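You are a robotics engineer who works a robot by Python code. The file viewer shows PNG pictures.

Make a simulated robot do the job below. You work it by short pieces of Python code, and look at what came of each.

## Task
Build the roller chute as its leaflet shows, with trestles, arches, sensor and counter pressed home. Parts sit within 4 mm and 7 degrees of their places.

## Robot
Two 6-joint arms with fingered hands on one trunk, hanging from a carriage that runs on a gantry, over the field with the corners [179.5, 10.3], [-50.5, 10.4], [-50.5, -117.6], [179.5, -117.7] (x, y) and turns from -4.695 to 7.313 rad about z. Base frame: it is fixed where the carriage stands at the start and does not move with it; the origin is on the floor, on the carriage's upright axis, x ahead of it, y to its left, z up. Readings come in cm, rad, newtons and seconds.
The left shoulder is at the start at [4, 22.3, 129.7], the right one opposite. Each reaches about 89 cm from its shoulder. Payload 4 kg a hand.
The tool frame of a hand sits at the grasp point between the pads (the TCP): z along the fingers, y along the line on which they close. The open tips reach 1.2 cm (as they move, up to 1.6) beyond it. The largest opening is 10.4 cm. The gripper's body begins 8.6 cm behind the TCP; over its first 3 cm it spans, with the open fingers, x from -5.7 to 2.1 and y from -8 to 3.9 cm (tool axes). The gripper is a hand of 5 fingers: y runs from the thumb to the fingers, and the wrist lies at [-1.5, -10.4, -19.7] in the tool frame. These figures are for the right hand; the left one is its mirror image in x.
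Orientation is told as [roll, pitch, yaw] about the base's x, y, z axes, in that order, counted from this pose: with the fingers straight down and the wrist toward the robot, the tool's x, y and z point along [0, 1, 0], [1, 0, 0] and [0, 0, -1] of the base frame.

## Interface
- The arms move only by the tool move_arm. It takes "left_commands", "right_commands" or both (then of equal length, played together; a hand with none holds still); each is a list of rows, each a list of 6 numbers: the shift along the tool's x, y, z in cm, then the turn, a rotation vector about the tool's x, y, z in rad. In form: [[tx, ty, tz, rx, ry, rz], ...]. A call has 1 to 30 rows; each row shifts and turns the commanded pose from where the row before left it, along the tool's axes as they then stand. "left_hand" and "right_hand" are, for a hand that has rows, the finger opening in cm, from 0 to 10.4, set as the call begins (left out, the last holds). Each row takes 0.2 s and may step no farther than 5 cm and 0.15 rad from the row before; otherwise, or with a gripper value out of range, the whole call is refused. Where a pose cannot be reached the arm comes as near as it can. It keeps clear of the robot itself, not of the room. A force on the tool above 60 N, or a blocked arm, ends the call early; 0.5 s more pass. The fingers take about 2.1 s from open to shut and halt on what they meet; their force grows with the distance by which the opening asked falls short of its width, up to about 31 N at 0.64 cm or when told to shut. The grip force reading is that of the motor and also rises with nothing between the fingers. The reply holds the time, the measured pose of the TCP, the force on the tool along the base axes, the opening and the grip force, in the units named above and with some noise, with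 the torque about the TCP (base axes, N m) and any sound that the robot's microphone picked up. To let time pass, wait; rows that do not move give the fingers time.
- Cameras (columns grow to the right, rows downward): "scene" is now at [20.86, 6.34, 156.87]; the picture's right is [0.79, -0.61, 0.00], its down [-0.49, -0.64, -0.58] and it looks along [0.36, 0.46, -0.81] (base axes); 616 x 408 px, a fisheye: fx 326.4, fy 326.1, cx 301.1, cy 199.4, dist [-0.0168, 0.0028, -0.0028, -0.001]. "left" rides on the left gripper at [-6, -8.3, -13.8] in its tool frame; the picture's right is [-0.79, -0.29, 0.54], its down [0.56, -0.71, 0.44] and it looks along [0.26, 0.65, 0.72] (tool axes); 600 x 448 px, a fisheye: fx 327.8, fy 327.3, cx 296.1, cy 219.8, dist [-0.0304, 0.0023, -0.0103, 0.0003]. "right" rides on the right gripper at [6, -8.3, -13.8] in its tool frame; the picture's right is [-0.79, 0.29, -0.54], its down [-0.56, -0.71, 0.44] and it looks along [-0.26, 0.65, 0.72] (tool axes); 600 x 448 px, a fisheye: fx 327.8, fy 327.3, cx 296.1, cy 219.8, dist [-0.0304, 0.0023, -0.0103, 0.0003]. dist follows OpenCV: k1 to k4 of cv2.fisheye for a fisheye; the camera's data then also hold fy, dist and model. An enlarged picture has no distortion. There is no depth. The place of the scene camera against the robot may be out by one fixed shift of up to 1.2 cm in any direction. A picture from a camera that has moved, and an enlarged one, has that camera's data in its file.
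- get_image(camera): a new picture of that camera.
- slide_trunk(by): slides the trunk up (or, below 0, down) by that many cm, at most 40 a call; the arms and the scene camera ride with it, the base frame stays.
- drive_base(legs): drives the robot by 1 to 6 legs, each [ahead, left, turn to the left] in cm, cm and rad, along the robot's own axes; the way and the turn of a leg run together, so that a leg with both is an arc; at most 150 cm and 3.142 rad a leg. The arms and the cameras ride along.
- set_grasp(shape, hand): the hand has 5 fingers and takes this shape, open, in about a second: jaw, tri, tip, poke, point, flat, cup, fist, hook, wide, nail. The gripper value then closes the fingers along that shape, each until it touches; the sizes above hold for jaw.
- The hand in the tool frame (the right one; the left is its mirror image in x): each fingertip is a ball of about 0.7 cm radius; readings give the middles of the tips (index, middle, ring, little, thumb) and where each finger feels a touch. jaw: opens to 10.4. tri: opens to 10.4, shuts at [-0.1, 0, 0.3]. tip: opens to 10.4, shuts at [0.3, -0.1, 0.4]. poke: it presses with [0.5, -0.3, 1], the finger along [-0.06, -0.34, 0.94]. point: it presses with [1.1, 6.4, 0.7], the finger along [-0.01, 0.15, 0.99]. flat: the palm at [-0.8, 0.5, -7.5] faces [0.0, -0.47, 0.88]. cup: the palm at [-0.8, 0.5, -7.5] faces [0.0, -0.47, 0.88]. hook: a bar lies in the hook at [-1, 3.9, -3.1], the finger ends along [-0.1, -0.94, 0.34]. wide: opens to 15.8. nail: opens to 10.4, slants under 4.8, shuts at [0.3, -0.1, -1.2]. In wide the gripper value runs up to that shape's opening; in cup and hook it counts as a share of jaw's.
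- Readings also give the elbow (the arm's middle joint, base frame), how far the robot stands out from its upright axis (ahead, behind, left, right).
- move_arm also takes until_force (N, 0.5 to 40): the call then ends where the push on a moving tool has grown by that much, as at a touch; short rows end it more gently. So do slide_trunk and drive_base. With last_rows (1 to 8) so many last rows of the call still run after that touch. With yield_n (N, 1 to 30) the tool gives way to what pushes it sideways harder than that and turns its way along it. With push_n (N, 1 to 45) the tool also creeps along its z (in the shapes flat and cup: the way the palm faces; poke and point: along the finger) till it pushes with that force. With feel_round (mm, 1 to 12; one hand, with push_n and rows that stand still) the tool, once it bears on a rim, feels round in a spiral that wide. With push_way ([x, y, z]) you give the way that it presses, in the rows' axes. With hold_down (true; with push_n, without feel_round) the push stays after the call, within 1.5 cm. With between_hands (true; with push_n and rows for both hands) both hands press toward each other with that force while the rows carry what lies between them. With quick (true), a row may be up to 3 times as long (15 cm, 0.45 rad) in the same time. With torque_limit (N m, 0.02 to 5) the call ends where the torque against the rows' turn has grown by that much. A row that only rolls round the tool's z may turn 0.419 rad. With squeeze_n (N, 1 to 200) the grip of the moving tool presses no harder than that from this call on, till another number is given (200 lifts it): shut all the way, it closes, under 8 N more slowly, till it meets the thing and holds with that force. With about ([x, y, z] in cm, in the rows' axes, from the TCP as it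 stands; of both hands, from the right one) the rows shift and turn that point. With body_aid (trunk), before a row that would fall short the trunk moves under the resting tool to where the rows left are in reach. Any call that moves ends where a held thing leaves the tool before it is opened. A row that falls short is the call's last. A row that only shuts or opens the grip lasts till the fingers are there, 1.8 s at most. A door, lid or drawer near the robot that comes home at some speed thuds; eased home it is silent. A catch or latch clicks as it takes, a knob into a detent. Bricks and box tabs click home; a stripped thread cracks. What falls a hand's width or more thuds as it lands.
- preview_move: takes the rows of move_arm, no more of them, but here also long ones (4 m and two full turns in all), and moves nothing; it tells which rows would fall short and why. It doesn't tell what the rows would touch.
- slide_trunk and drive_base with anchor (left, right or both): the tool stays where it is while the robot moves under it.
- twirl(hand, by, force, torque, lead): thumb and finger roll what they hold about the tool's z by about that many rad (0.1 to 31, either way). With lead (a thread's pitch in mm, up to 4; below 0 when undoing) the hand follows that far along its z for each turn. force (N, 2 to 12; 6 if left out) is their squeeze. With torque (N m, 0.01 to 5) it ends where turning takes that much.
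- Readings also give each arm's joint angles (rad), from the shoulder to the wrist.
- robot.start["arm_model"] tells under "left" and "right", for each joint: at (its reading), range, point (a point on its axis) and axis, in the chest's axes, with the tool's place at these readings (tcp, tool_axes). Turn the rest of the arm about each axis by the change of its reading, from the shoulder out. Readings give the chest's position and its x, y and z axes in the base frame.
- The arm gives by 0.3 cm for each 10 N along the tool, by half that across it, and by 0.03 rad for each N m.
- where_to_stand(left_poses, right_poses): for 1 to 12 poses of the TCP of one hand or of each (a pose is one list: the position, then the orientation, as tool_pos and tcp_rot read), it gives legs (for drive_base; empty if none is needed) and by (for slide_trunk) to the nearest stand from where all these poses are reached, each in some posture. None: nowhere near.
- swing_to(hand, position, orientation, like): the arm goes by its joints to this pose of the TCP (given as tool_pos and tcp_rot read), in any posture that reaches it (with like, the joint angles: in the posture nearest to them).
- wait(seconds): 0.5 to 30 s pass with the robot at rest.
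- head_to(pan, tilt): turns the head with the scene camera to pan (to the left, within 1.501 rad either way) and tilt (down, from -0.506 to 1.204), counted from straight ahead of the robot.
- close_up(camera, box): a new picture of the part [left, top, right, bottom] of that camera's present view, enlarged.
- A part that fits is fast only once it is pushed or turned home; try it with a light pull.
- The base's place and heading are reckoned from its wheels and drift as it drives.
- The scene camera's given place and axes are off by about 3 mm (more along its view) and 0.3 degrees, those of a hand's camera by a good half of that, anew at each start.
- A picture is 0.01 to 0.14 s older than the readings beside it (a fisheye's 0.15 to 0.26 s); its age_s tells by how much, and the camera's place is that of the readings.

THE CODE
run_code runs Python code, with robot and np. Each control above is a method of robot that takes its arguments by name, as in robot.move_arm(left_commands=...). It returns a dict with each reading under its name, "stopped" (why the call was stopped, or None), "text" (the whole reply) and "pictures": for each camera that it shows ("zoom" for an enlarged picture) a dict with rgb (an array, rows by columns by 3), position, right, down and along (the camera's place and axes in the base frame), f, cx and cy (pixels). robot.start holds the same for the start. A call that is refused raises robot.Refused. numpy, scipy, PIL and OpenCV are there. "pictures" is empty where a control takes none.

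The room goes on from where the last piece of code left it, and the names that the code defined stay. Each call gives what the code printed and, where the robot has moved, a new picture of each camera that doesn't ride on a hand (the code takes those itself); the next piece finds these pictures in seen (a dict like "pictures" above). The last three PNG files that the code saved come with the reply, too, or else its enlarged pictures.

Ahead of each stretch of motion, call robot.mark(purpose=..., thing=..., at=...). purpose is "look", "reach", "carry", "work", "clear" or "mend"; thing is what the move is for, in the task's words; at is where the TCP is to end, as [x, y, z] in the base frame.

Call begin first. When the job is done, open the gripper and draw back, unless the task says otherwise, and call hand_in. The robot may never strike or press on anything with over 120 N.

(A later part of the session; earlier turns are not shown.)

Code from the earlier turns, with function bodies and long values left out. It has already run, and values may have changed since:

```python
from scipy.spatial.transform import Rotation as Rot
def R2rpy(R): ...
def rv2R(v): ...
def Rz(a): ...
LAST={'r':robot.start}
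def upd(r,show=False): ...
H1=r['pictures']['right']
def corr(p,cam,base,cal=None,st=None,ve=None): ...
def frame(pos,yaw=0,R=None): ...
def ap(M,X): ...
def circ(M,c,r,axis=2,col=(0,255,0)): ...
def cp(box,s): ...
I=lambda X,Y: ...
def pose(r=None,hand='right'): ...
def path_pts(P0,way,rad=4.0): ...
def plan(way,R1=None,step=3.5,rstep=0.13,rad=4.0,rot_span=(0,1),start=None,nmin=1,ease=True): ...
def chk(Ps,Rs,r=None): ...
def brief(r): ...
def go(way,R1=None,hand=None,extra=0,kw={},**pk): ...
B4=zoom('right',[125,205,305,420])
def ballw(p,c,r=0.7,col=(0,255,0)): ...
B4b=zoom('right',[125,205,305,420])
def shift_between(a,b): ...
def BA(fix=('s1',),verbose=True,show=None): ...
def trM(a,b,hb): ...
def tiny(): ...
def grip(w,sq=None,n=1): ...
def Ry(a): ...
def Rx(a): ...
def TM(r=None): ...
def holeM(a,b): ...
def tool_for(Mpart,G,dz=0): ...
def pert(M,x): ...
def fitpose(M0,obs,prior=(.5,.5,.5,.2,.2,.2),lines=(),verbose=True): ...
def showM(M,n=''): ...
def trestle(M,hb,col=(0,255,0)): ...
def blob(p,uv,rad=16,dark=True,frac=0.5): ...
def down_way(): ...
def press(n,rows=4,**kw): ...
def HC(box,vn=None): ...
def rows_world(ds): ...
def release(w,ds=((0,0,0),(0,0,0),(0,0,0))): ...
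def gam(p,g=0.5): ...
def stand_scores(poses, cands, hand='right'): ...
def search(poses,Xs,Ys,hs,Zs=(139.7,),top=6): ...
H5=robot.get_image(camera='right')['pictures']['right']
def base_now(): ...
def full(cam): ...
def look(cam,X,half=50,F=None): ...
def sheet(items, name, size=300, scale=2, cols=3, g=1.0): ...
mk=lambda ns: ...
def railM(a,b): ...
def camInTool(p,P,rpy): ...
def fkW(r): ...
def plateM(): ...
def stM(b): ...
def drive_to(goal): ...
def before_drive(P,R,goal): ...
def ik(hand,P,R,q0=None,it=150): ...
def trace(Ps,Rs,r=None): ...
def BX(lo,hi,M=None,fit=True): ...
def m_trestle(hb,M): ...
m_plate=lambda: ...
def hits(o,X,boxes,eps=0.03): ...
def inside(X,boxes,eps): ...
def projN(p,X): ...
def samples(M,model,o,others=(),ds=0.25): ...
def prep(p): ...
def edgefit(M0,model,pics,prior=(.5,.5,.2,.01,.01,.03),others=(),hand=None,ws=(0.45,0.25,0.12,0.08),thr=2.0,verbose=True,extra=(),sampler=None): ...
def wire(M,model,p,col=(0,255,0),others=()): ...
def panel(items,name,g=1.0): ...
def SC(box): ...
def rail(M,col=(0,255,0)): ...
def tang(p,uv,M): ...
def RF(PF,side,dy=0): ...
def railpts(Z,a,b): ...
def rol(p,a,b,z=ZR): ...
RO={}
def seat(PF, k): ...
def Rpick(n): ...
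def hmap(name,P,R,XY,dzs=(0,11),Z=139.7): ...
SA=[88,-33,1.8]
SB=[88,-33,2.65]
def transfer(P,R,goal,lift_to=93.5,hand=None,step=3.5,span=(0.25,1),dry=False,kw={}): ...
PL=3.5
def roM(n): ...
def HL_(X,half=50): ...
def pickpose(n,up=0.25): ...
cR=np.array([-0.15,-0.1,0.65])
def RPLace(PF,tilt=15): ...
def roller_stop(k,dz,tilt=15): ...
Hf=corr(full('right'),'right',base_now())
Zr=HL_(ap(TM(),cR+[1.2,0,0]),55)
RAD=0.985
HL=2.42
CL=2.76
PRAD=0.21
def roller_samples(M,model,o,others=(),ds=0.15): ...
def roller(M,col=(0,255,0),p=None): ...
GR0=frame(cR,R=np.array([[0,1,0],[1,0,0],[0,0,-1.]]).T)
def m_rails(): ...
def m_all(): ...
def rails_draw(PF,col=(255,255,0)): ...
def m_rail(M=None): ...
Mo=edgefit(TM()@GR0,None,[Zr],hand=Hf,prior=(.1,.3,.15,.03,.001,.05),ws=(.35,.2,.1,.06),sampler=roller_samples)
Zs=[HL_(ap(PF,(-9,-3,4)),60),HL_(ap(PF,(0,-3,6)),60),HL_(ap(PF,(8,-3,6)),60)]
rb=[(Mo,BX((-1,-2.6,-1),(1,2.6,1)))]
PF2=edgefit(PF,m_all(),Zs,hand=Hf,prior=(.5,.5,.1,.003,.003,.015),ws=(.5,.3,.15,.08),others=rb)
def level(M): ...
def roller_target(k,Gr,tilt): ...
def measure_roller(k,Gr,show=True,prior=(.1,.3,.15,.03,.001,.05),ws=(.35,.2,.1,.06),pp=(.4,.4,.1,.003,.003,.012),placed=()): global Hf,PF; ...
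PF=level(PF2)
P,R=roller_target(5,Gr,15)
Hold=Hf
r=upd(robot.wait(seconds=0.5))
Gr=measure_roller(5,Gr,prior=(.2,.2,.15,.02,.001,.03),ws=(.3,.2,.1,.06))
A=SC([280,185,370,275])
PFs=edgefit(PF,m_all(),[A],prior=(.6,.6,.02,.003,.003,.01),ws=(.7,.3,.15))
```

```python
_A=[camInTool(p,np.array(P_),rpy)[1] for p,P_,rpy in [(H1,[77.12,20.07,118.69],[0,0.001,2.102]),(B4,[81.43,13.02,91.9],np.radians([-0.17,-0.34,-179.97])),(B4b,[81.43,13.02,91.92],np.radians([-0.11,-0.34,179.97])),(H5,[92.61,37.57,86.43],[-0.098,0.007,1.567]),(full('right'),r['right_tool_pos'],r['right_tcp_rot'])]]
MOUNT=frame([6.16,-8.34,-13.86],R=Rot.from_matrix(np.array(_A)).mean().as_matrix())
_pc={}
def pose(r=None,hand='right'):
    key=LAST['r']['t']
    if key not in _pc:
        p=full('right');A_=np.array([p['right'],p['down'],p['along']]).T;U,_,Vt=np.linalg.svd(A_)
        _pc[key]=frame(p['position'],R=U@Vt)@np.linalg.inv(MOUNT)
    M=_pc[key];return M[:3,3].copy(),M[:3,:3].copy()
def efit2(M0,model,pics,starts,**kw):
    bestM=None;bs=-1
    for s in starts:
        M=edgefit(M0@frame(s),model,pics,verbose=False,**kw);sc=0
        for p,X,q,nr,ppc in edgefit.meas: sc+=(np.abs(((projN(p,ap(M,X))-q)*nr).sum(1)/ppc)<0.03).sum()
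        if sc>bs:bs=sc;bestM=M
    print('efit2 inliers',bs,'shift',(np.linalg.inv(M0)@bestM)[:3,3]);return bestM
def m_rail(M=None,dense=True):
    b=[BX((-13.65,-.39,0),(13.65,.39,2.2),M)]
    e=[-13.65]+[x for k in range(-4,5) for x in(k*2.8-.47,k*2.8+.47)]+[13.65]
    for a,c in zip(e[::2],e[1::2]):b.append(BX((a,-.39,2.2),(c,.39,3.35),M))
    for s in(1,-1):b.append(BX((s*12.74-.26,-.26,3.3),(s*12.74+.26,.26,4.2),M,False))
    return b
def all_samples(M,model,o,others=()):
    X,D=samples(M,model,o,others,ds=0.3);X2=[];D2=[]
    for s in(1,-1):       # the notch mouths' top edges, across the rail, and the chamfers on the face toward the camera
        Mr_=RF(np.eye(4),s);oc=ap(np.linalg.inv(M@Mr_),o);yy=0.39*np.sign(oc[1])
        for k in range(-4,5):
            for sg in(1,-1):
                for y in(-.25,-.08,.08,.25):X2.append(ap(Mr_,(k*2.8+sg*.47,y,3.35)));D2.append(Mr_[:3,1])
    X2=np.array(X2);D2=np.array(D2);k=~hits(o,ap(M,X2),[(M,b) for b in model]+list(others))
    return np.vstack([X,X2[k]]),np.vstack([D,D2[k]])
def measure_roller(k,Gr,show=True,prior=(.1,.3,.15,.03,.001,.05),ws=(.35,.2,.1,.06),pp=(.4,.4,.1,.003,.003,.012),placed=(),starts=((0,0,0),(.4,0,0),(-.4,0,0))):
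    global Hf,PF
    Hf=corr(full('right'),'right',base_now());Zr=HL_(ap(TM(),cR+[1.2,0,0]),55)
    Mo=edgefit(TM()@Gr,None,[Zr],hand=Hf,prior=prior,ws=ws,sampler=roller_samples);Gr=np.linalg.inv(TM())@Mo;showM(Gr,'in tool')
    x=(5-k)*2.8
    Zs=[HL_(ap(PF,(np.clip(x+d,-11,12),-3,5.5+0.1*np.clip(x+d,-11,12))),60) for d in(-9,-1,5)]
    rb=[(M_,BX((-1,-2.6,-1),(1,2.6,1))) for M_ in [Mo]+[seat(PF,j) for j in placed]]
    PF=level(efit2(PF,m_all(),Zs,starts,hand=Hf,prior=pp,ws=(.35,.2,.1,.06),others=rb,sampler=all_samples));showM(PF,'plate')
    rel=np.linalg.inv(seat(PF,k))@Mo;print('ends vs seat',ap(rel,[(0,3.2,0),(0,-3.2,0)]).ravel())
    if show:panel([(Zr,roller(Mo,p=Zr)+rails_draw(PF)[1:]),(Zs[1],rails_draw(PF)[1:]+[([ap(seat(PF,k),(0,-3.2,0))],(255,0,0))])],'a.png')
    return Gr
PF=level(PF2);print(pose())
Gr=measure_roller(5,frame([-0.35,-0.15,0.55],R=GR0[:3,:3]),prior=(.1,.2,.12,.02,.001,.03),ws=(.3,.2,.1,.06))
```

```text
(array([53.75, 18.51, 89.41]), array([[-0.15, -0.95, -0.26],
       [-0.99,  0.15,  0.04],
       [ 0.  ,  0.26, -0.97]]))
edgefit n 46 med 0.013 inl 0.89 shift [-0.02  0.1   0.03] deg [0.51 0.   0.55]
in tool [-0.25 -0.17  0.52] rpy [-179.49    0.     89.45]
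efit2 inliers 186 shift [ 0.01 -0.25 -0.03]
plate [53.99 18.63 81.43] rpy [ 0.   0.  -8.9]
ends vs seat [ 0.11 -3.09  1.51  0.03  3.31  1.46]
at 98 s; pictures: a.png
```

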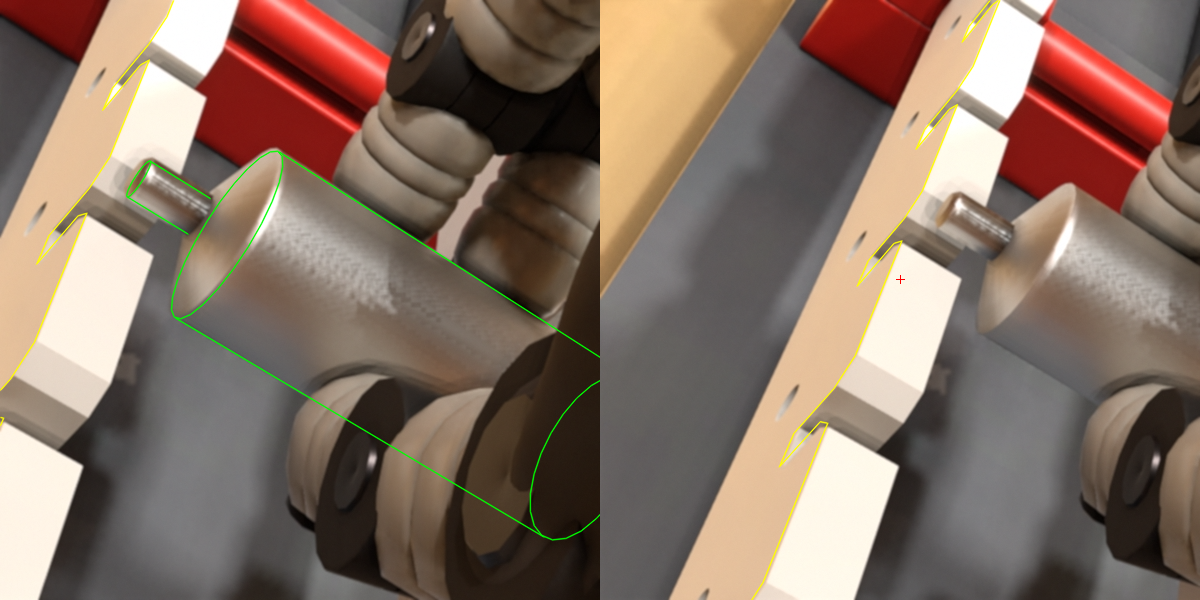

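```python
def final_roller(k,Gr,tilt,dz=-0.12,F=3):
    P,R=roller_target(k,Gr,tilt);P0,_=pose()
    r=go([P+[0,0,min(1.25,P0[2]-P[2]-0.1)],P+[0,0,dz]],R,step=0.4,rot_span=(0,0.25),rad=0.1,ease=False,extra=1,kw=dict(until_force=F))
    rel=np.linalg.inv(seat(PF,k))@TM()@Gr;print('ends vs seat',ap(rel,[(0,3.2,0),(0,-3.2,0)]).ravel());return r
r=final_roller(5,Gr,15)
Hf=corr(full('right'),'right',base_now());Zr=HL_(ap(TM(),cR+[1.2,0,0]),55);A=corr(look('scene',seat(PF,5)[:3,3],27),'scene',base_now())
panel([(Zr,roller(seat(PF,5),p=Zr)),(A,[])],'a.png')
```

```text
t 99.3 pos [53.55 18.47 88.06] rpy [ -0.06 -15.07 170.68] F [0.6, 0.1, 0.9] T [-0.01, -0.03, 0.02] w 1.8 grip 9.7 stop stopped in row 6 (right hand): the force on the tool changed by as much as was asked; the commanded pose now lies on the row's line, as far along as the tool got
   | right_touch: [[0.66, 0.87, 0.42], [-1.04, 0.83, 0.37], -, -, [-0.03, -1.11, 0.39]]
   | right joints allow a turn about the tool's z of: [3.316, -2.618]
   | stopped in row 6 (right hand): the force on the tool changed by as much as was asked; the commanded pose now lies on the row's line, as far along as the tool got
ends vs seat [-0.09 -3.19  0.2  -0.11  3.21  0.15]
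at 99 s; pictures: scene, a.png
```

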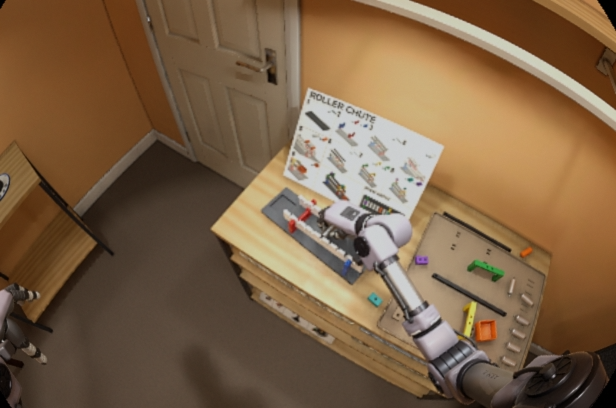

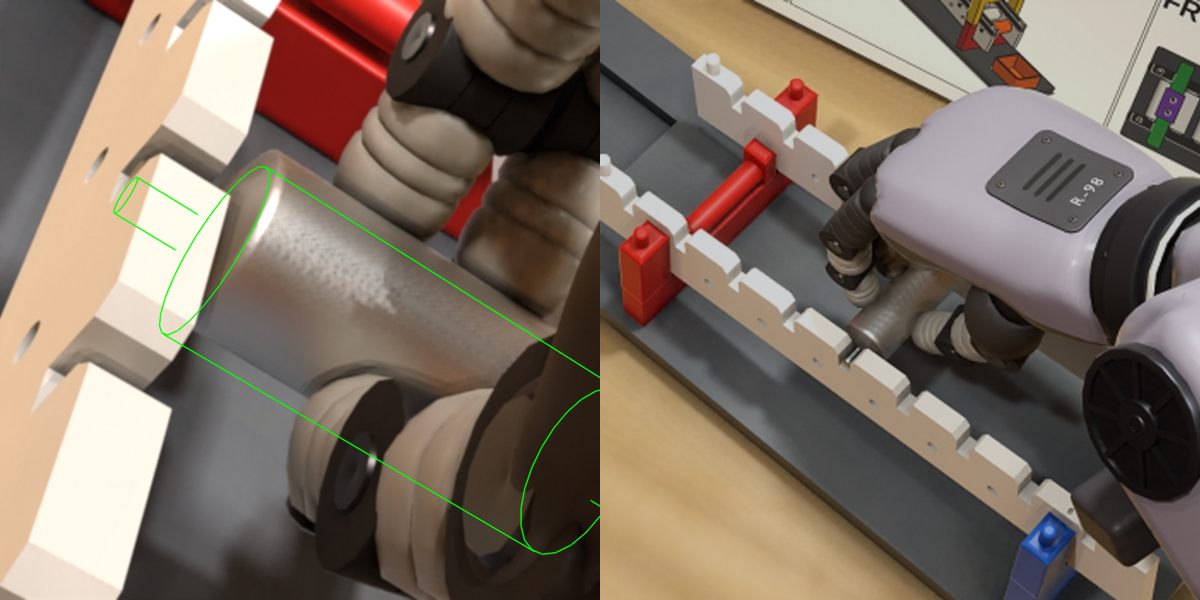

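```python
def settle(s=0.5):
    return upd(robot.wait(seconds=s))
def pickpose(n,up=0.2,tilt=8):
    R=Rpick(n)@Rx(-tilt);return RO[n][0]+[0,0,up]-R@np.array([-0.15,-0.05,0.38]),R
def fit_lying(n,show=True):
    global Hf
    Hf=corr(full('right'),'right',base_now());Z=HL_(RO[n][0])
    M=efit2(roM(n),None,[Z],[(0,0,0),(.3,0,0),(-.3,0,0),(0,.3,0),(0,-.3,0)],hand=Hf,prior=(.4,.4,.02,.002,.001,.04),ws=(.3,.2,.1,.06),sampler=roller_samples,thr=1.0)
    RO[n]=(M[:3,3].copy(),np.degrees(np.arctan2(M[1,0],M[0,0]))+90,7);print(n,RO[n]);return Z,roller(M,p=Z)
def next_roller(n,stand,name,tilt=8,hand=2.8):
    P,R=pickpose(n,tilt=tilt)
    robot.mark(purpose='reach',thing=name,at=[float(x) for x in P])
    transfer([P[0],P[1],93.6],R,stand,lift_to=93.3,hand=hand);settle()
    return fit_lying(n)
for n in RO:RO[n][0][2]=81.35 if n!='o2' else 81.05
robot.mark(purpose='clear',thing='grey roller',at=[53.6,18.5,93.3])
r=release(2.8)
it=next_roller('g2',SA,'grey roller')
A=corr(look('scene',seat(PF,5)[:3,3],30),'scene',base_now())
panel([it,(A,[])],'a.png')
```

```text
t 101.0 pos [53.54 18.47 88.04] rpy [ -0.06 -15.07 170.57] F [-0.1, -0.4, -0.6] T [0.0, -0.01, 0.01] w 2.85 grip 0.0 stop None
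   | right_mean force: [0.16, -0.32, 0.29]
   | right joints allow a turn about the tool's z of: [3.316, -2.618]
9 {'margin': np.float64(0.41), 'err': np.float64(0.01), 'dq': np.float64(0.19), 'q': array([-0.5 ,  0.56,  0.  ,  2.1 ,  0.02, -0.87,  0.69])} every row is in reach to [74.17 20.67 93.6 ] [  0.    -8.   138.37]
t 103.3 pos [74.15 20.59 93.63] rpy [  0.    -7.96 138.31] F [0.2, -0.8, 0.7] T [0.01, -0.01, 0.01] w 2.89 grip 0.1 stop None
   | right joints allow a turn about the tool's z of: [1.92, -2.443]
t 106.0 pos [118.74  12.83  93.53] rpy [ 0.11 -8.02 90.18] F [0.6, -0.6, 0.1] T [-0.01, -0.01, -0.03] w 2.89 grip 0.2 stop None
base [88.06, -32.87, 1.807] [87.81, -32.99, 139.75]
efit2 inliers 90 shift [-0.05  0.03  0.  ]
g2 (array([119.07,  12.87,  81.35]), np.float64(0.42582782340724634), 7)
at 106 s; pictures: scene, a.png
```

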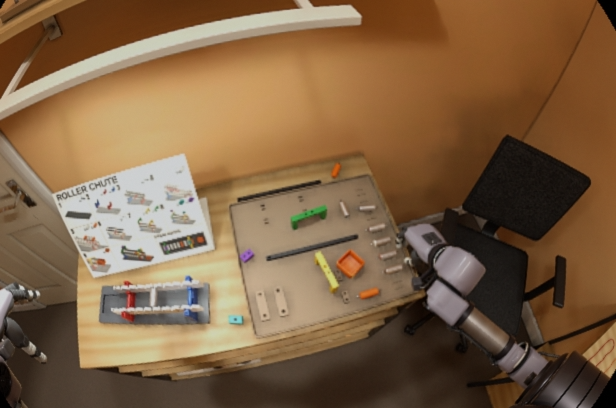

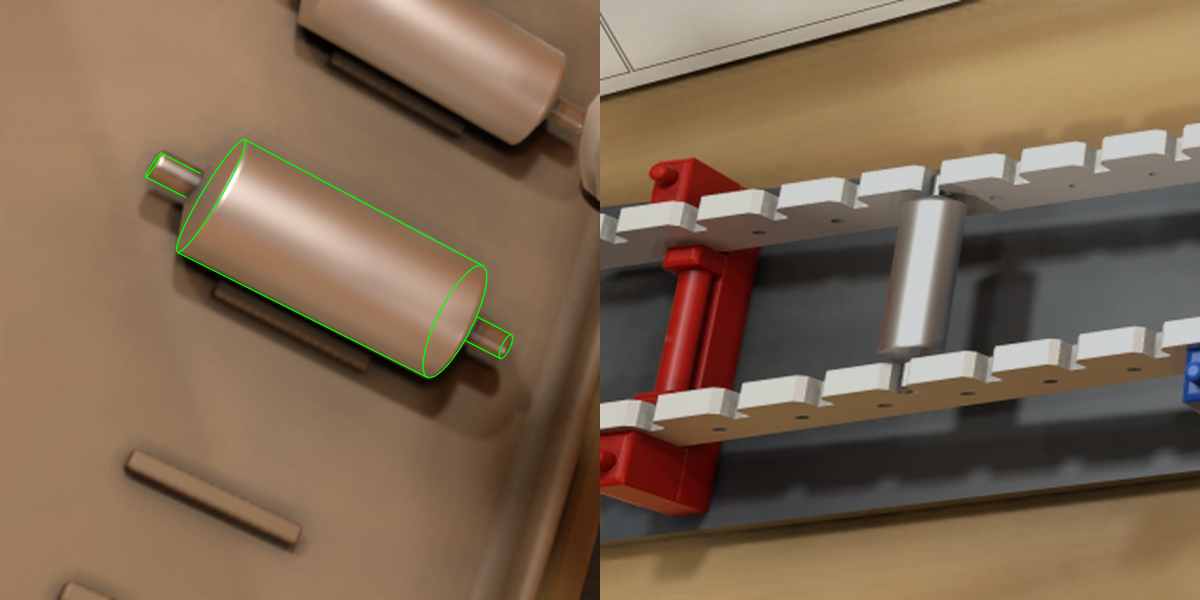

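```python
PLACED=[5]
def take_roller(n,up=0.3,tilt=8,sq=10):
    P,R=pickpose(n,up,tilt)
    r=go([P+[0,0,5],P],R,step=2.5,rot_span=(0,0.5),rad=3)
    r=grip(0,sq=sq,n=3)
    if r['right_finger_force']<0.8*sq:r=settle();brief(r)
    assert 1.3<r['right_width']<2.1 and r['right_finger_force']>0.7*sq
    Gr=np.linalg.inv(TM())@roM(n)
    if Gr[0,1]<0:Gr=Gr@frame([0,0,0],np.pi)
    tp=np.array(r['right_fingertips']);Gr=frame([Gr[0,3],((tp[0,1]+tp[1,1])/2+tp[4,1])/2-0.05,Gr[2,3]],R=GR0[:3,:3]);showM(Gr,'expected in tool');return Gr
def bring_roller(k,Gr,stand,name,tilt=17,lift_to=88):
    P,R=roller_target(k,Gr,tilt)
    robot.mark(purpose='carry',thing=name,at=[float(x) for x in P])
    transfer([P[0],P[1],max(P[2]+5,94)],R,stand,lift_to=lift_to,step=3.0);settle()
    Gr=measure_roller(k,Gr,show=False,placed=PLACED,starts=((0,0,0),(.4,0,0),(-.4,0,0),(0,.35,0),(0,-.35,0)))
    P,R=roller_target(k,Gr,tilt)
    r=go([P+[0,0,3.5],P+[0,0,1.7]],R,step=1.8,rot_span=(0,0.6),rad=1.5,extra=2)
    return measure_roller(k,Gr,prior=(.06,.1,.06,.02,.001,.03),ws=(.2,.1,.06),placed=PLACED,pp=(.25,.25,.08,.003,.003,.008),starts=((0,0,0),(.25,0,0),(-.25,0,0)))
Gr=take_roller('g2',up=0.35)
Gr=bring_roller(4,Gr,SB,'grey roller')
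```

```text
t 108.1 pos [118.91  13.06  82.06] rpy [ 0.17 -7.91 90.18] F [-0.1, 0.2, 0.6] T [0.01, -0.02, -0.01] w 2.89 grip 0.0 stop None
   | right joints allow a turn about the tool's z of: [2.793, -3.142]
t 109.6 pos [118.93  12.91  82.25] rpy [ 0.06 -8.02 90.18] F [-0.4, 0.1, 1.1] T [0.01, -0.03, 0.0] w 1.41 grip 9.5 stop None
   | right_mean force: [-0.18, 0.16, 0.69]
   | right_touch: [[0.71, 0.73, 0.45], [-1.03, 0.73, 0.48], -, -, [0.01, -1.14, 0.48]]
   | right joints allow a turn about the tool's z of: [2.793, -3.142]
tips [[0.7, 1.36, 0.29], [-0.96, 1.17, 0.4], [-2.62, -0.66, -5.9], [-4.17, -0.92, -6.49], [-0.03, -1.61, 0.35]]
expected in tool [-0.23 -0.22  0.84] rpy [180.   0.  90.]
10 {'margin': np.float64(0.57), 'err': np.float64(0.0), 'dq': np.float64(0.14), 'q': array([-0.03,  0.31,  0.  ,  1.85,  0.57, -0.9 , -0.31])} every row is in reach to [105.18  24.58  94.  ] [  0.  -17.  122.8]
t 112.1 pos [105.07  24.67  93.78] rpy [ -0.11 -16.56 122.78] F [1.0, 0.2, -0.4] T [-0.01, -0.03, -0.03] w 1.21 grip 10.3 stop None
   | right_touch: [[0.61, 0.68, 0.47], [-0.99, 0.59, 0.55], -, -, [0.05, -1.11, 0.55]]
   | right joints allow a turn about the tool's z of: [2.793, -1.92]
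t 114.6 pos [56.54 18.41 93.87] rpy [ -0.06 -16.62 170.63] F [-0.3, -1.0, -0.2] T [0.02, 0.01, 0.0] w 1.12 grip 10.0 stop None
   | right_touch: [[0.74, 0.71, 0.61], [-1.06, 0.6, 0.53], -, -, [-0.01, -1.06, 0.46]]
base [88.04, -33.0, 2.64] [87.66, -32.98, 139.82]
edgefit n 51 med 0.018 inl 0.92 shift [-0.07  0.09 -0.04] deg [-0.05  0.   -1.87]
in tool [-0.14 -0.29  0.88] rpy [179.96   0.    91.87]
efit2 inliers 292 shift [-0.24 -0.13  0.03]
plate [53.74 18.61 81.48] rpy [ 0.    0.   -8.76]
ends vs seat [ 0.05 -2.72  5.19  0.33  3.67  5.13]
t 115.9 pos [56.48 18.23 90.39] rpy [ -0.74 -17.19 173.26] F [-0.9, 1.2, -0.4] T [0.02, -0.03, -0.03] w 1.12 grip 9.6 stop None
   | right_mean force: [-0.2, 0.35, -0.71]
   | right_touch: [[0.71, 0.71, 0.61], [-1.03, 0.58, 0.49], -, -, [0.05, -0.94, 0.52]]
   | right joints allow a turn about the tool's z of: [3.316, -2.269]
edgefit n 48 med 0.013 inl 0.98 shift [-0.01 -0.03 -0.  ] deg [ 0.02  0.   -0.32]
in tool [-0.17 -0.3   0.88] rpy [179.98   0.    92.19]
efit2 inliers 247 shift [ 0.17 -0.    0.04]
plate [53.92 18.64 81.54] rpy [ 0.    0.   -8.81]
ends vs seat [-0.04 -3.12  1.63 -0.02  3.28  1.63]
at 116 s; pictures: scene, a.png
```

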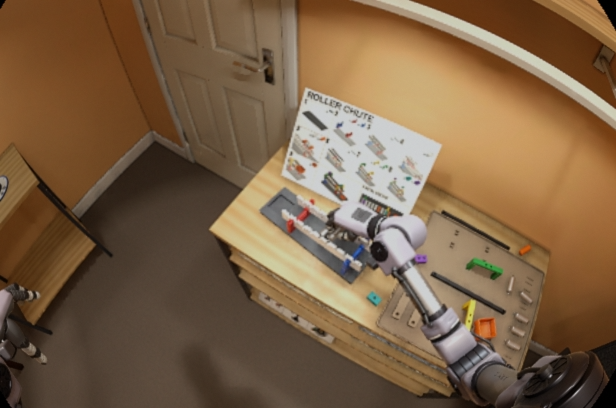

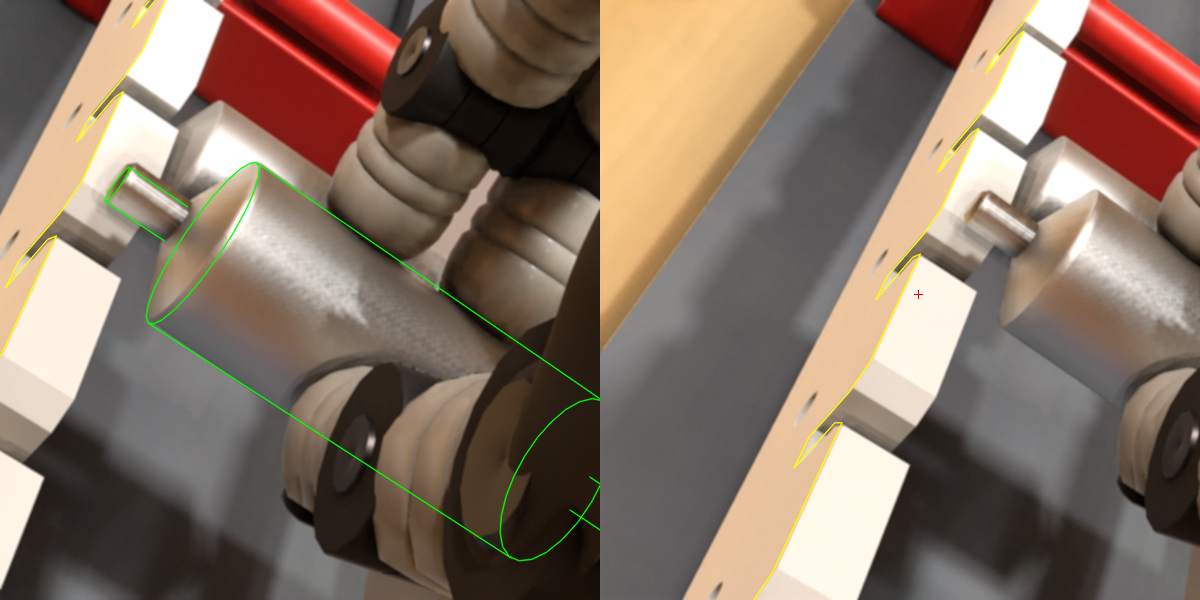

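```python
r=final_roller(4,Gr,17)
Hf=corr(full('right'),'right',base_now());Zr=HL_(ap(TM(),cR+[1.2,0,0]),55);A=corr(look('scene',seat(PF,4)[:3,3],27),'scene',base_now())
panel([(Zr,roller(seat(PF,4),p=Zr)),(A,[])],'a.png')
```

```text
t 117.6 pos [56.44 18.28 89.07] rpy [ -0.63 -16.44 173.26] F [1.9, 0.3, 1.8] T [0.0, -0.03, 0.02] w 1.16 grip 4.7 stop stopped in row 6 (right hand): the force on the tool changed by as much as was asked; the commanded pose now lies on the row's line, as far along as the tool got
   | right_touch: [[0.71, 0.56, 0.58], [-0.84, 0.58, 0.77], -, -, [-0.01, -0.98, 0.53]]
   | right joints allow a turn about the tool's z of: [3.316, -2.443]
   | stopped in row 6 (right hand): the force on the tool changed by as much as was asked; the commanded pose now lies on the row's line, as far along as the tool got
ends vs seat [-0.02 -3.19  0.34  0.01  3.21  0.33]
at 118 s; pictures: scene, a.png
```

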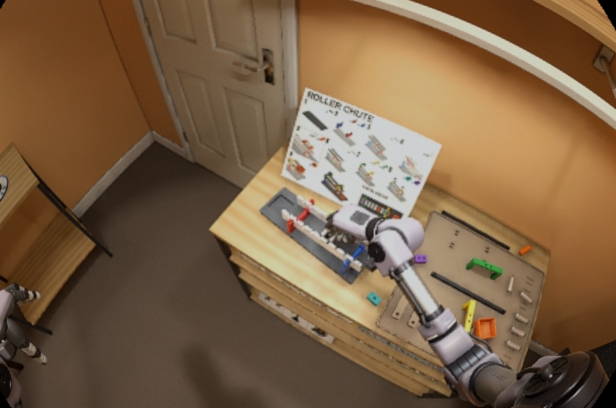

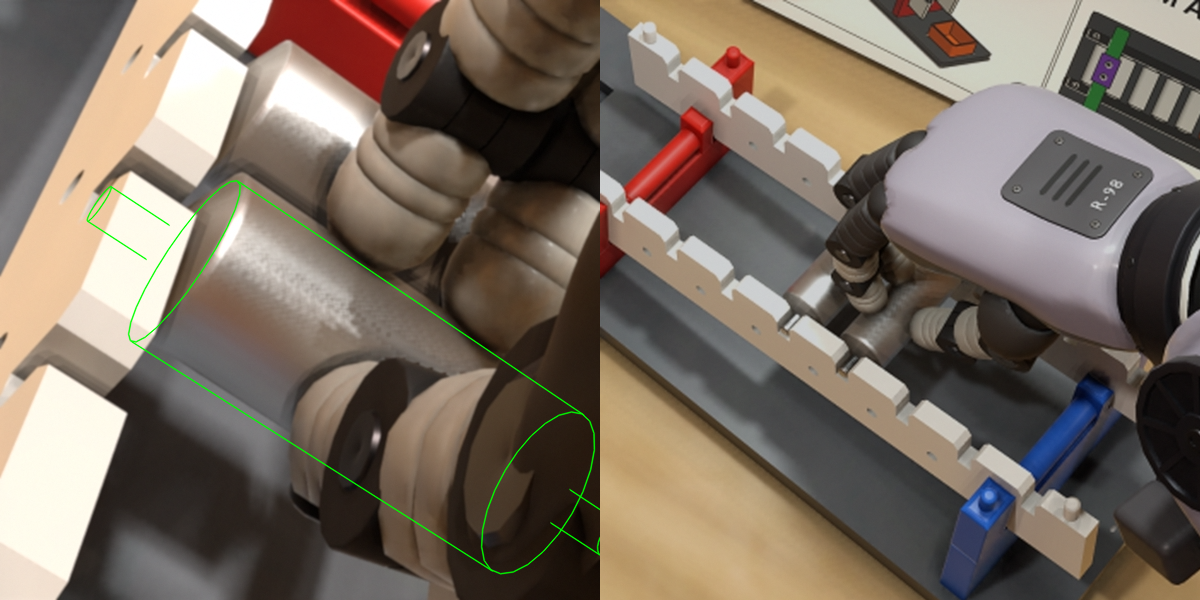

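```python
def leave_roller(k,name,w=2.4):
    P0,_=pose();robot.mark(purpose='clear',thing=name,at=[float(P0[0]),float(P0[1]),93.3])
    release(w,[(0,0,0),(0,0,0),(0,0,0.15),(0,0,0.3)]);PLACED.append(k)
def chute_view(half=45):
    A=corr(look('scene',ap(PF,(0,0,6)),half),'scene',base_now());return (A,[])
leave_roller(4,'grey roller')
it=next_roller('g3',SA,'grey roller')
panel([it,chute_view(35)],'a.png')
```

```text
t 119.5 pos [56.34 17.96 89.55] rpy [ -0.69 -16.33 173.15] F [-0.2, 1.0, -0.1] T [0.01, 0.02, -0.03] w 2.44 grip 0.0 stop None
   | right joints allow a turn about the tool's z of: [3.316, -2.443]
8 {'margin': np.float64(0.51), 'err': np.float64(0.0), 'dq': np.float64(0.19), 'q': array([-0.34,  0.53,  0.  ,  2.  ,  0.11, -0.91,  0.57])} every row is in reach to [71.08 23.59 93.6 ] [  0.    -8.   138.46]
t 121.5 pos [71.1  23.49 93.68] rpy [  0.17  -7.96 138.71] F [0.4, 0.4, 0.5] T [0.01, -0.01, 0.03] w 2.77 grip 0.0 stop None
   | right joints allow a turn about the tool's z of: [1.92, -2.269]
t 124.2 pos [119.18  16.9   93.6 ] rpy [ 0.29 -8.14 90.36] F [0.3, -0.4, -0.2] T [0.0, -0.01, 0.0] w 2.77 grip 0.0 stop None
base [87.63, -33.13, 1.794] [87.65, -32.97, 139.82]
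efit2 inliers 100 shift [ 0.32  0.19 -0.  ]
g3 (array([119.16,  17.09,  81.35]), np.float64(-3.336062214463368), 7)
at 125 s; pictures: scene, a.png
```

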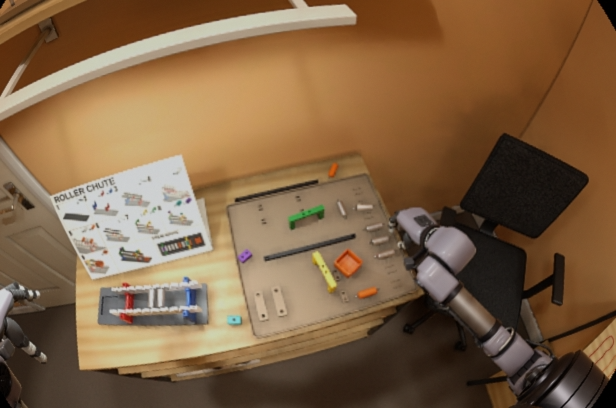

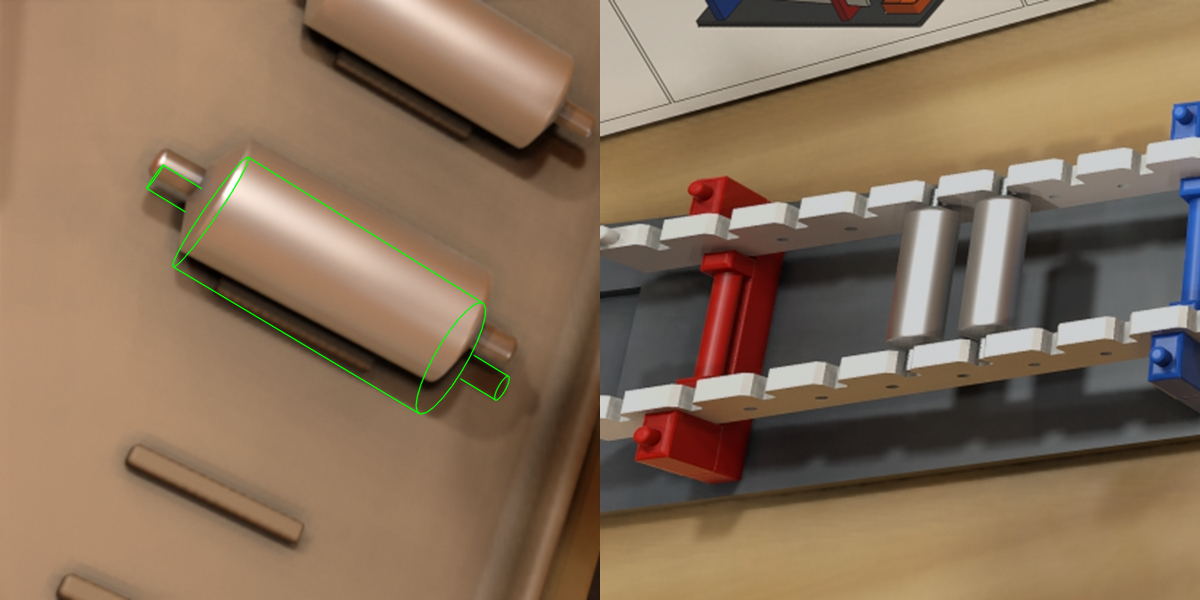

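```python
RO['g3']=rol(it[0],(156,160),(513,351),81.35);print(RO['g3'])
Gr=take_roller('g3',up=0.15)
Gr=bring_roller(3,Gr,SB,'grey roller',tilt=19)
```

```text
(array([119.09,  17.53,  81.35]), np.float64(-0.015578731093551108), np.float64(7.078901696147129))
t 126.4 pos [118.89  17.52  81.9 ] rpy [ 0.23 -7.91 89.9 ] F [-1.1, -1.7, 5.3] T [-0.17, 0.02, 0.02] w 2.84 grip 0.1 stop None
   | right_touch: [-, -, -, -, [0.27, -2.44, 1.2]]
   | right joints allow a turn about the tool's z of: [2.793, -2.967]
t 128.2 pos [118.84  17.54  81.81] rpy [ 0.11 -7.91 89.9 ] F [-0.5, -2.3, 2.5] T [-0.06, -0.01, 0.01] w 1.69 grip 10.3 stop None
   | right_mean force: [-0.24, -1.52, 4.01]
   | right_touch: [[0.81, 0.96, 0.34], [-1.1, 0.91, 0.42], -, -, [0.02, -1.07, 0.43]]
   | right joints allow a turn about the tool's z of: [2.793, -2.967]
tips [[0.7, 1.55, 0.35], [-1.04, 1.53, 0.17], [-2.6, -0.66, -6.33], [-4.14, -0.92, -6.85], [-0.08, -1.5, 0.33]]
expected in tool [-0.21 -0.03  0.56] rpy [180.   0.  90.]
8 {'margin': np.float64(0.58), 'err': np.float64(0.0), 'dq': np.float64(0.16), 'q': array([-0.15,  0.38,  0.  ,  1.93,  0.61, -0.8 , -0.28])} every row is in reach to [107.13  21.68  94.  ] [  0.   -19.   122.03]
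t 130.3 pos [107.08  21.77  93.76] rpy [ -0.06 -18.56 122.04] F [0.0, 0.0, 0.2] T [-0.02, -0.03, -0.02] w 1.69 grip 10.0 stop None
   | right_touch: [[0.7, 1.04, 0.51], [-1.0, 1.04, 0.44], -, -, [-0.1, -1.01, 0.36]]
   | right joints allow a turn about the tool's z of: [2.793, -1.92]
t 132.9 pos [59.52 17.79 93.81] rpy [ -0.23 -18.91 171.03] F [-0.3, -0.5, 0.2] T [-0.01, -0.02, 0.02] w 1.69 grip 10.4 stop None
   | right_touch: [[0.67, 1.01, 0.49], [-0.93, 1.03, 0.47], -, -, [0.06, -1.03, 0.43]]
base [87.7, -32.52, 2.65] [88.24, -32.99, 139.77]
edgefit n 48 med 0.01 inl 0.94 shift [0.02 0.1  0.07] deg [-0.16 -0.    1.27]
in tool [-0.11 -0.01  0.49] rpy [179.84  -0.    88.73]
efit2 inliers 322 shift [-0.03 -0.01 -0.05]
plate [53.89 18.72 81.51] rpy [ 0.    0.   -8.78]
ends vs seat [ 0.24 -3.05  5.24  0.15  3.35  5.33]
t 134.3 pos [59.26 17.73 90.11] rpy [  0.52 -19.02 169.82] F [-0.1, -0.2, -0.4] T [0.0, 0.01, -0.01] w 1.69 grip 9.7 stop None
   | right_mean force: [-0.16, 0.57, -0.29]
   | right_touch: [[0.73, 0.98, 0.53], [-1.01, 1.02, 0.36], -, -, [0.02, -0.82, 0.41]]
   | right joints allow a turn about the tool's z of: [2.967, -2.094]
edgefit n 48 med 0.008 inl 0.94 shift [ 0.01 -0.01  0.01] deg [-0.03 -0.    0.37]
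in tool [-0.13 -0.    0.48] rpy [179.81  -0.    88.36]
efit2 inliers 263 shift [ 0.07  0.06 -0.06]
plate [53.96 18.81 81.47] rpy [ 0.    0.   -9.12]
ends vs seat [-0.1  -3.17  1.7  -0.16  3.23  1.73]
at 134 s; pictures: scene, a.png
```

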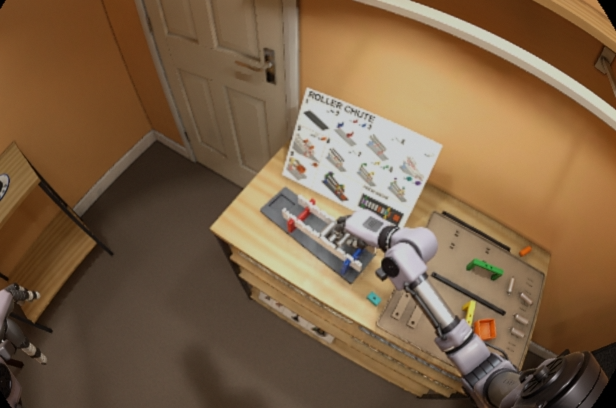

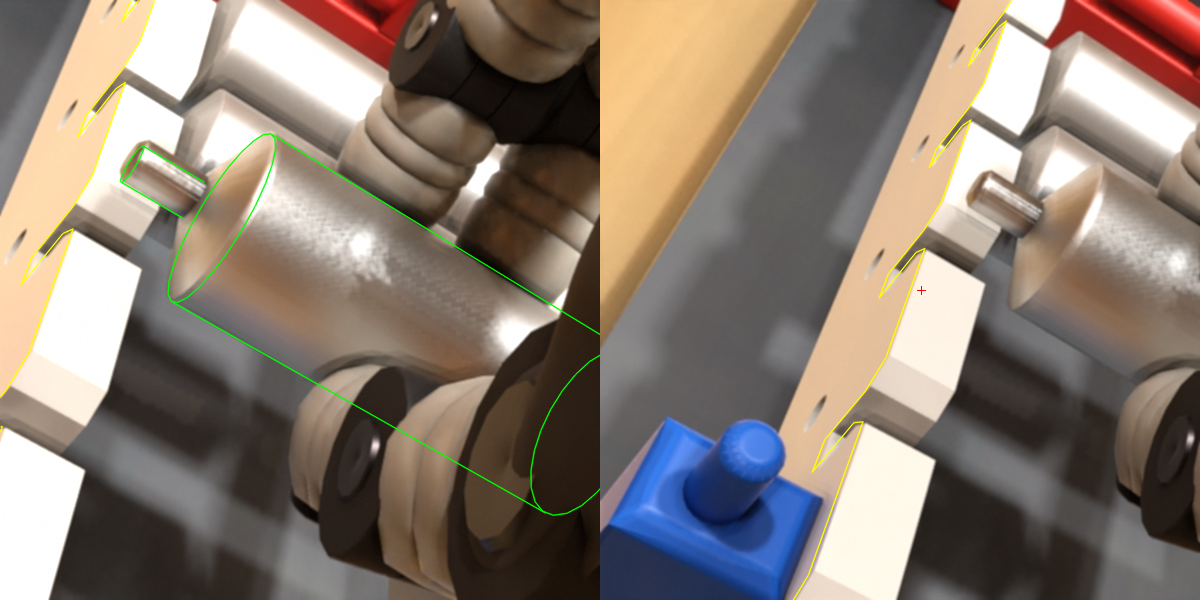

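```python
def finish_roller(k,Gr,tilt,name,lim=0.75):
    r=final_roller(k,Gr,tilt)
    hgt=(np.linalg.inv(seat(PF,k))@TM()@Gr)[2,3]
    global Hf
    Hf=corr(full('right'),'right',base_now());Zr=HL_(ap(TM(),cR+[1.2,0,0]),55);A=corr(look('scene',seat(PF,k)[:3,3],27),'scene',base_now())
    panel([(Zr,roller(seat(PF,k),p=Zr)),(A,[])],'b.png')
    assert hgt<lim,hgt
    leave_roller(k,name)
def fit_lying(n,show=True):
    global Hf
    Hf=corr(full('right'),'right',base_now());Z=HL_(RO[n][0])
    M=edgefit(roM(n),None,[Z],hand=Hf,prior=(.3,.3,.02,.002,.001,.02),ws=(.25,.15,.1,.06),sampler=roller_samples,thr=1.0)
    RO[n]=(M[:3,3].copy(),np.degrees(np.arctan2(M[1,0],M[0,0]))+90,7);print(n,RO[n]);return Z,roller(M,p=Z)
finish_roller(3,Gr,19,'grey roller')
RO['g4']=(np.array([119.07,22.12,81.35]),0,7);RO['g5']=(np.array([119.07,26.72,81.35]),0,7)
it=next_roller('g4',SA,'grey roller',tilt=6)
panel([it,chute_view(35)],'a.png')
```

```text
t 135.9 pos [59.43 17.7  89.12] rpy [  0.46 -19.14 169.37] F [-3.0, 0.2, -0.5] T [-0.04, 0.0, 0.03] w 1.56 grip 9.9 stop stopped in row 5 (right hand): the force on the tool changed by as much as was asked; the commanded pose now lies on the row's line, as far along as the tool got
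   | right_touch: [[0.7, 0.97, 0.46], [-0.97, 0.97, 0.41], -, -, [0.04, -0.93, 0.41]]
   | right joints allow a turn about the tool's z of: [3.142, -2.269]
   | stopped in row 5 (right hand): the force on the tool changed by as much as was asked; the commanded pose now lies on the row's line, as far along as the tool got
ends vs seat [ 0.09 -3.41  0.62  0.07  2.99  0.64]
t 137.8 pos [59.49 17.56 89.66] rpy [  0.4  -19.14 169.37] F [0.5, 0.4, 0.0] T [0.01, -0.04, 0.01] w 2.48 grip 0.1 stop None
   | right joints allow a turn about the tool's z of: [3.142, -2.269]
8 {'margin': np.float64(0.61), 'err': np.float64(0.0), 'dq': np.float64(0.16), 'q': array([-0.11,  0.47,  0.  ,  1.85,  0.19, -1.  ,  0.42])} every row is in reach to [66.68 27.09 93.6 ] [  0.   -6.  138.7]
t 139.9 pos [66.89 27.17 93.59] rpy [  0.46  -6.19 138.77] F [-0.5, 0.2, 0.3] T [-0.01, 0.02, 0.0] w 2.83 grip 0.0 stop None
   | right joints allow a turn about the tool's z of: [2.094, -2.269]
t 142.6 pos [119.5   22.26  93.67] rpy [ 0.4  -6.07 90.24] F [-0.6, 0.7, 0.0] T [-0.02, 0.02, 0.05] w 2.83 grip 0.0 stop None
base [88.44, -33.84, 1.797] [88.46, -33.39, 139.6]
edgefit n 114 med 0.013 inl 0.89 shift [ 0.14 -0.14 -0.  ] deg [-0.01  0.   -0.28]
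g4 (array([118.93,  21.98,  81.35]), np.float64(-0.2810181502613034), 7)
at 143 s; pictures: scene, b.png, a.png
```

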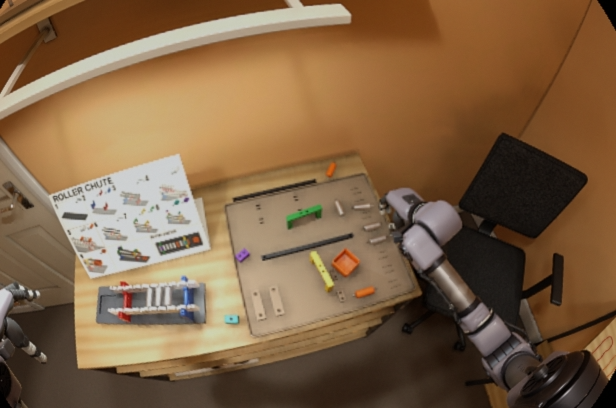

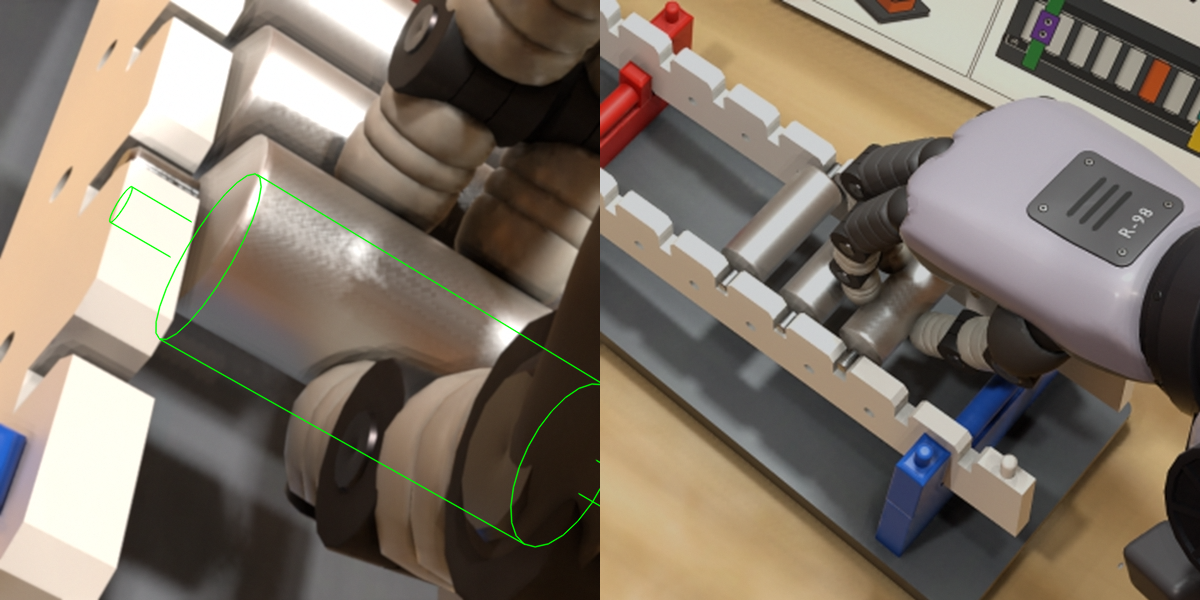

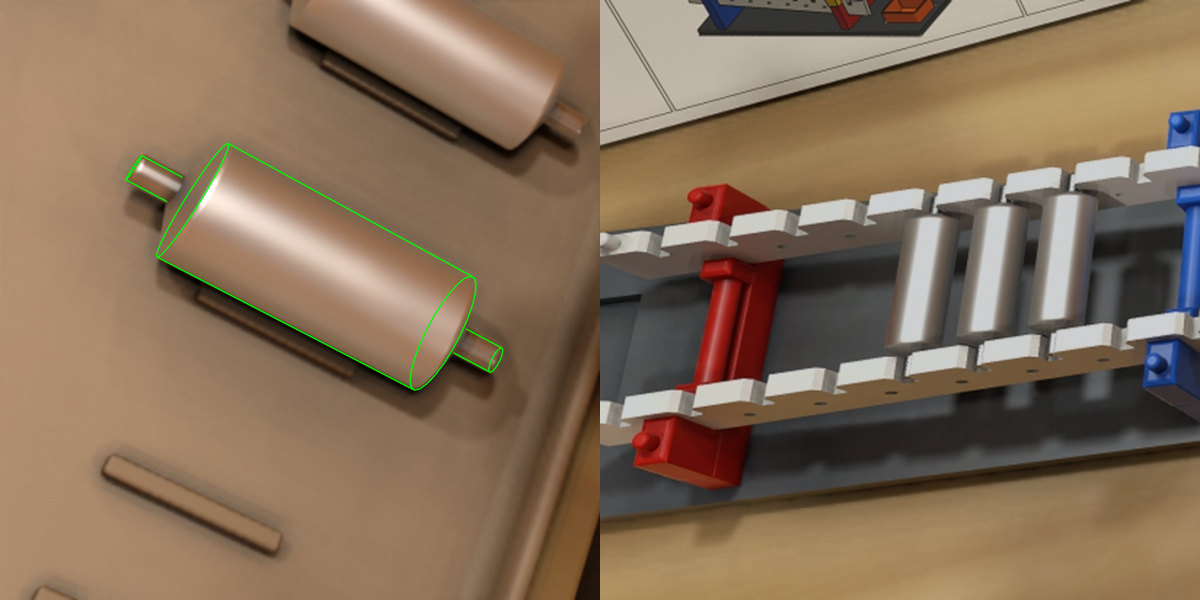

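```python
Gr=take_roller('g4',up=0.25,tilt=6)
Gr=bring_roller(2,Gr,SB,'grey roller',tilt=17)
```

```text
t 144.8 pos [118.94  21.99  81.93] rpy [-0.11 -5.96 89.73] F [0.2, 0.3, 0.3] T [-0.04, 0.0, -0.01] w 2.83 grip 0.1 stop None
   | right joints allow a turn about the tool's z of: [2.793, -2.269]
t 146.3 pos [118.94  21.94  81.95] rpy [-0.11 -5.96 89.73] F [-0.5, -0.1, 0.6] T [0.0, 0.01, 0.01] w 1.55 grip 10.0 stop None
   | right_mean force: [-0.06, 0.11, 0.13]
   | right_touch: [[0.71, 0.99, 0.44], [-1.04, 0.95, 0.51], -, -, [-0.01, -0.88, 0.35]]
   | right joints allow a turn about the tool's z of: [2.793, -2.269]
tips [[0.7, 1.44, 0.41], [-0.94, 1.37, 0.41], [-2.61, -0.66, -6.16], [-4.18, -0.98, -6.57], [-0.05, -1.54, 0.36]]
expected in tool [ 0.01 -0.12  0.67] rpy [180.   0.  90.]
8 {'margin': np.float64(0.51), 'err': np.float64(0.01), 'dq': np.float64(0.12), 'q': array([-0.23,  0.44,  0.  ,  2.  ,  0.61, -0.8 , -0.21])} every row is in reach to [109.43  18.94  94.  ] [  0. -17. 122.]
t 148.4 pos [109.3   18.91  93.98] rpy [  0.   -17.07 122.15] F [0.1, 0.0, -0.2] T [0.04, 0.02, 0.03] w 1.51 grip 9.7 stop None
   | right_touch: [[0.69, 1.02, 0.42], [-0.97, 0.92, 0.44], -, -, [-0.03, -0.81, 0.41]]
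   | right joints allow a turn about the tool's z of: [2.618, -1.92]
t 151.0 pos [62.35 17.48 94.01] rpy [  0.   -17.13 170.8 ] F [-0.2, 0.3, 0.4] T [-0.01, 0.03, 0.02] w 1.39 grip 9.8 stop None
   | right_touch: [[0.72, 0.85, 0.45], [-1.1, 0.95, 0.52], -, -, [-0.06, -1.02, 0.45]]
base [87.85, -32.41, 2.655] [87.92, -32.6, 139.69]
edgefit n 49 med 0.011 inl 0.98 shift [-0.   -0.15  0.02] deg [ 0.8  -0.   -1.32]
in tool [-0.15 -0.12  0.66] rpy [-179.2    -0.01   91.32]
efit2 inliers 267 shift [-0.05 -0.21 -0.06]
plate [53.88 18.66 81.43] rpy [ 0.   0.  -8.6]
ends vs seat [ 0.07 -2.8   4.99  0.23  3.59  4.85]
t 152.4 pos [62.07 17.24 90.82] rpy [ -1.09 -16.96 172.57] F [-0.1, 0.6, 0.3] T [-0.02, 0.01, -0.02] w 1.4 grip 9.7 stop None
   | right_mean force: [-0.54, -0.03, -0.38]
   | right_touch: [[0.76, 0.98, 0.46], [-1.02, 0.86, 0.45], -, -, [-0.09, -1.0, 0.35]]
   | right joints allow a turn about the tool's z of: [2.793, -1.92]
edgefit n 49 med 0.013 inl 0.9 shift [0.03 0.01 0.01] deg [-0.29 -0.    1.27]
in tool [-0.14 -0.09  0.65] rpy [-179.49    0.01   90.05]
efit2 inliers 273 shift [ 0.22 -0.03  0.03]
plate [54.08 18.65 81.47] rpy [ 0.    0.   -8.94]
ends vs seat [-0.13 -3.24  1.72 -0.26  3.16  1.79]
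at 152 s; pictures: scene, a.png
```

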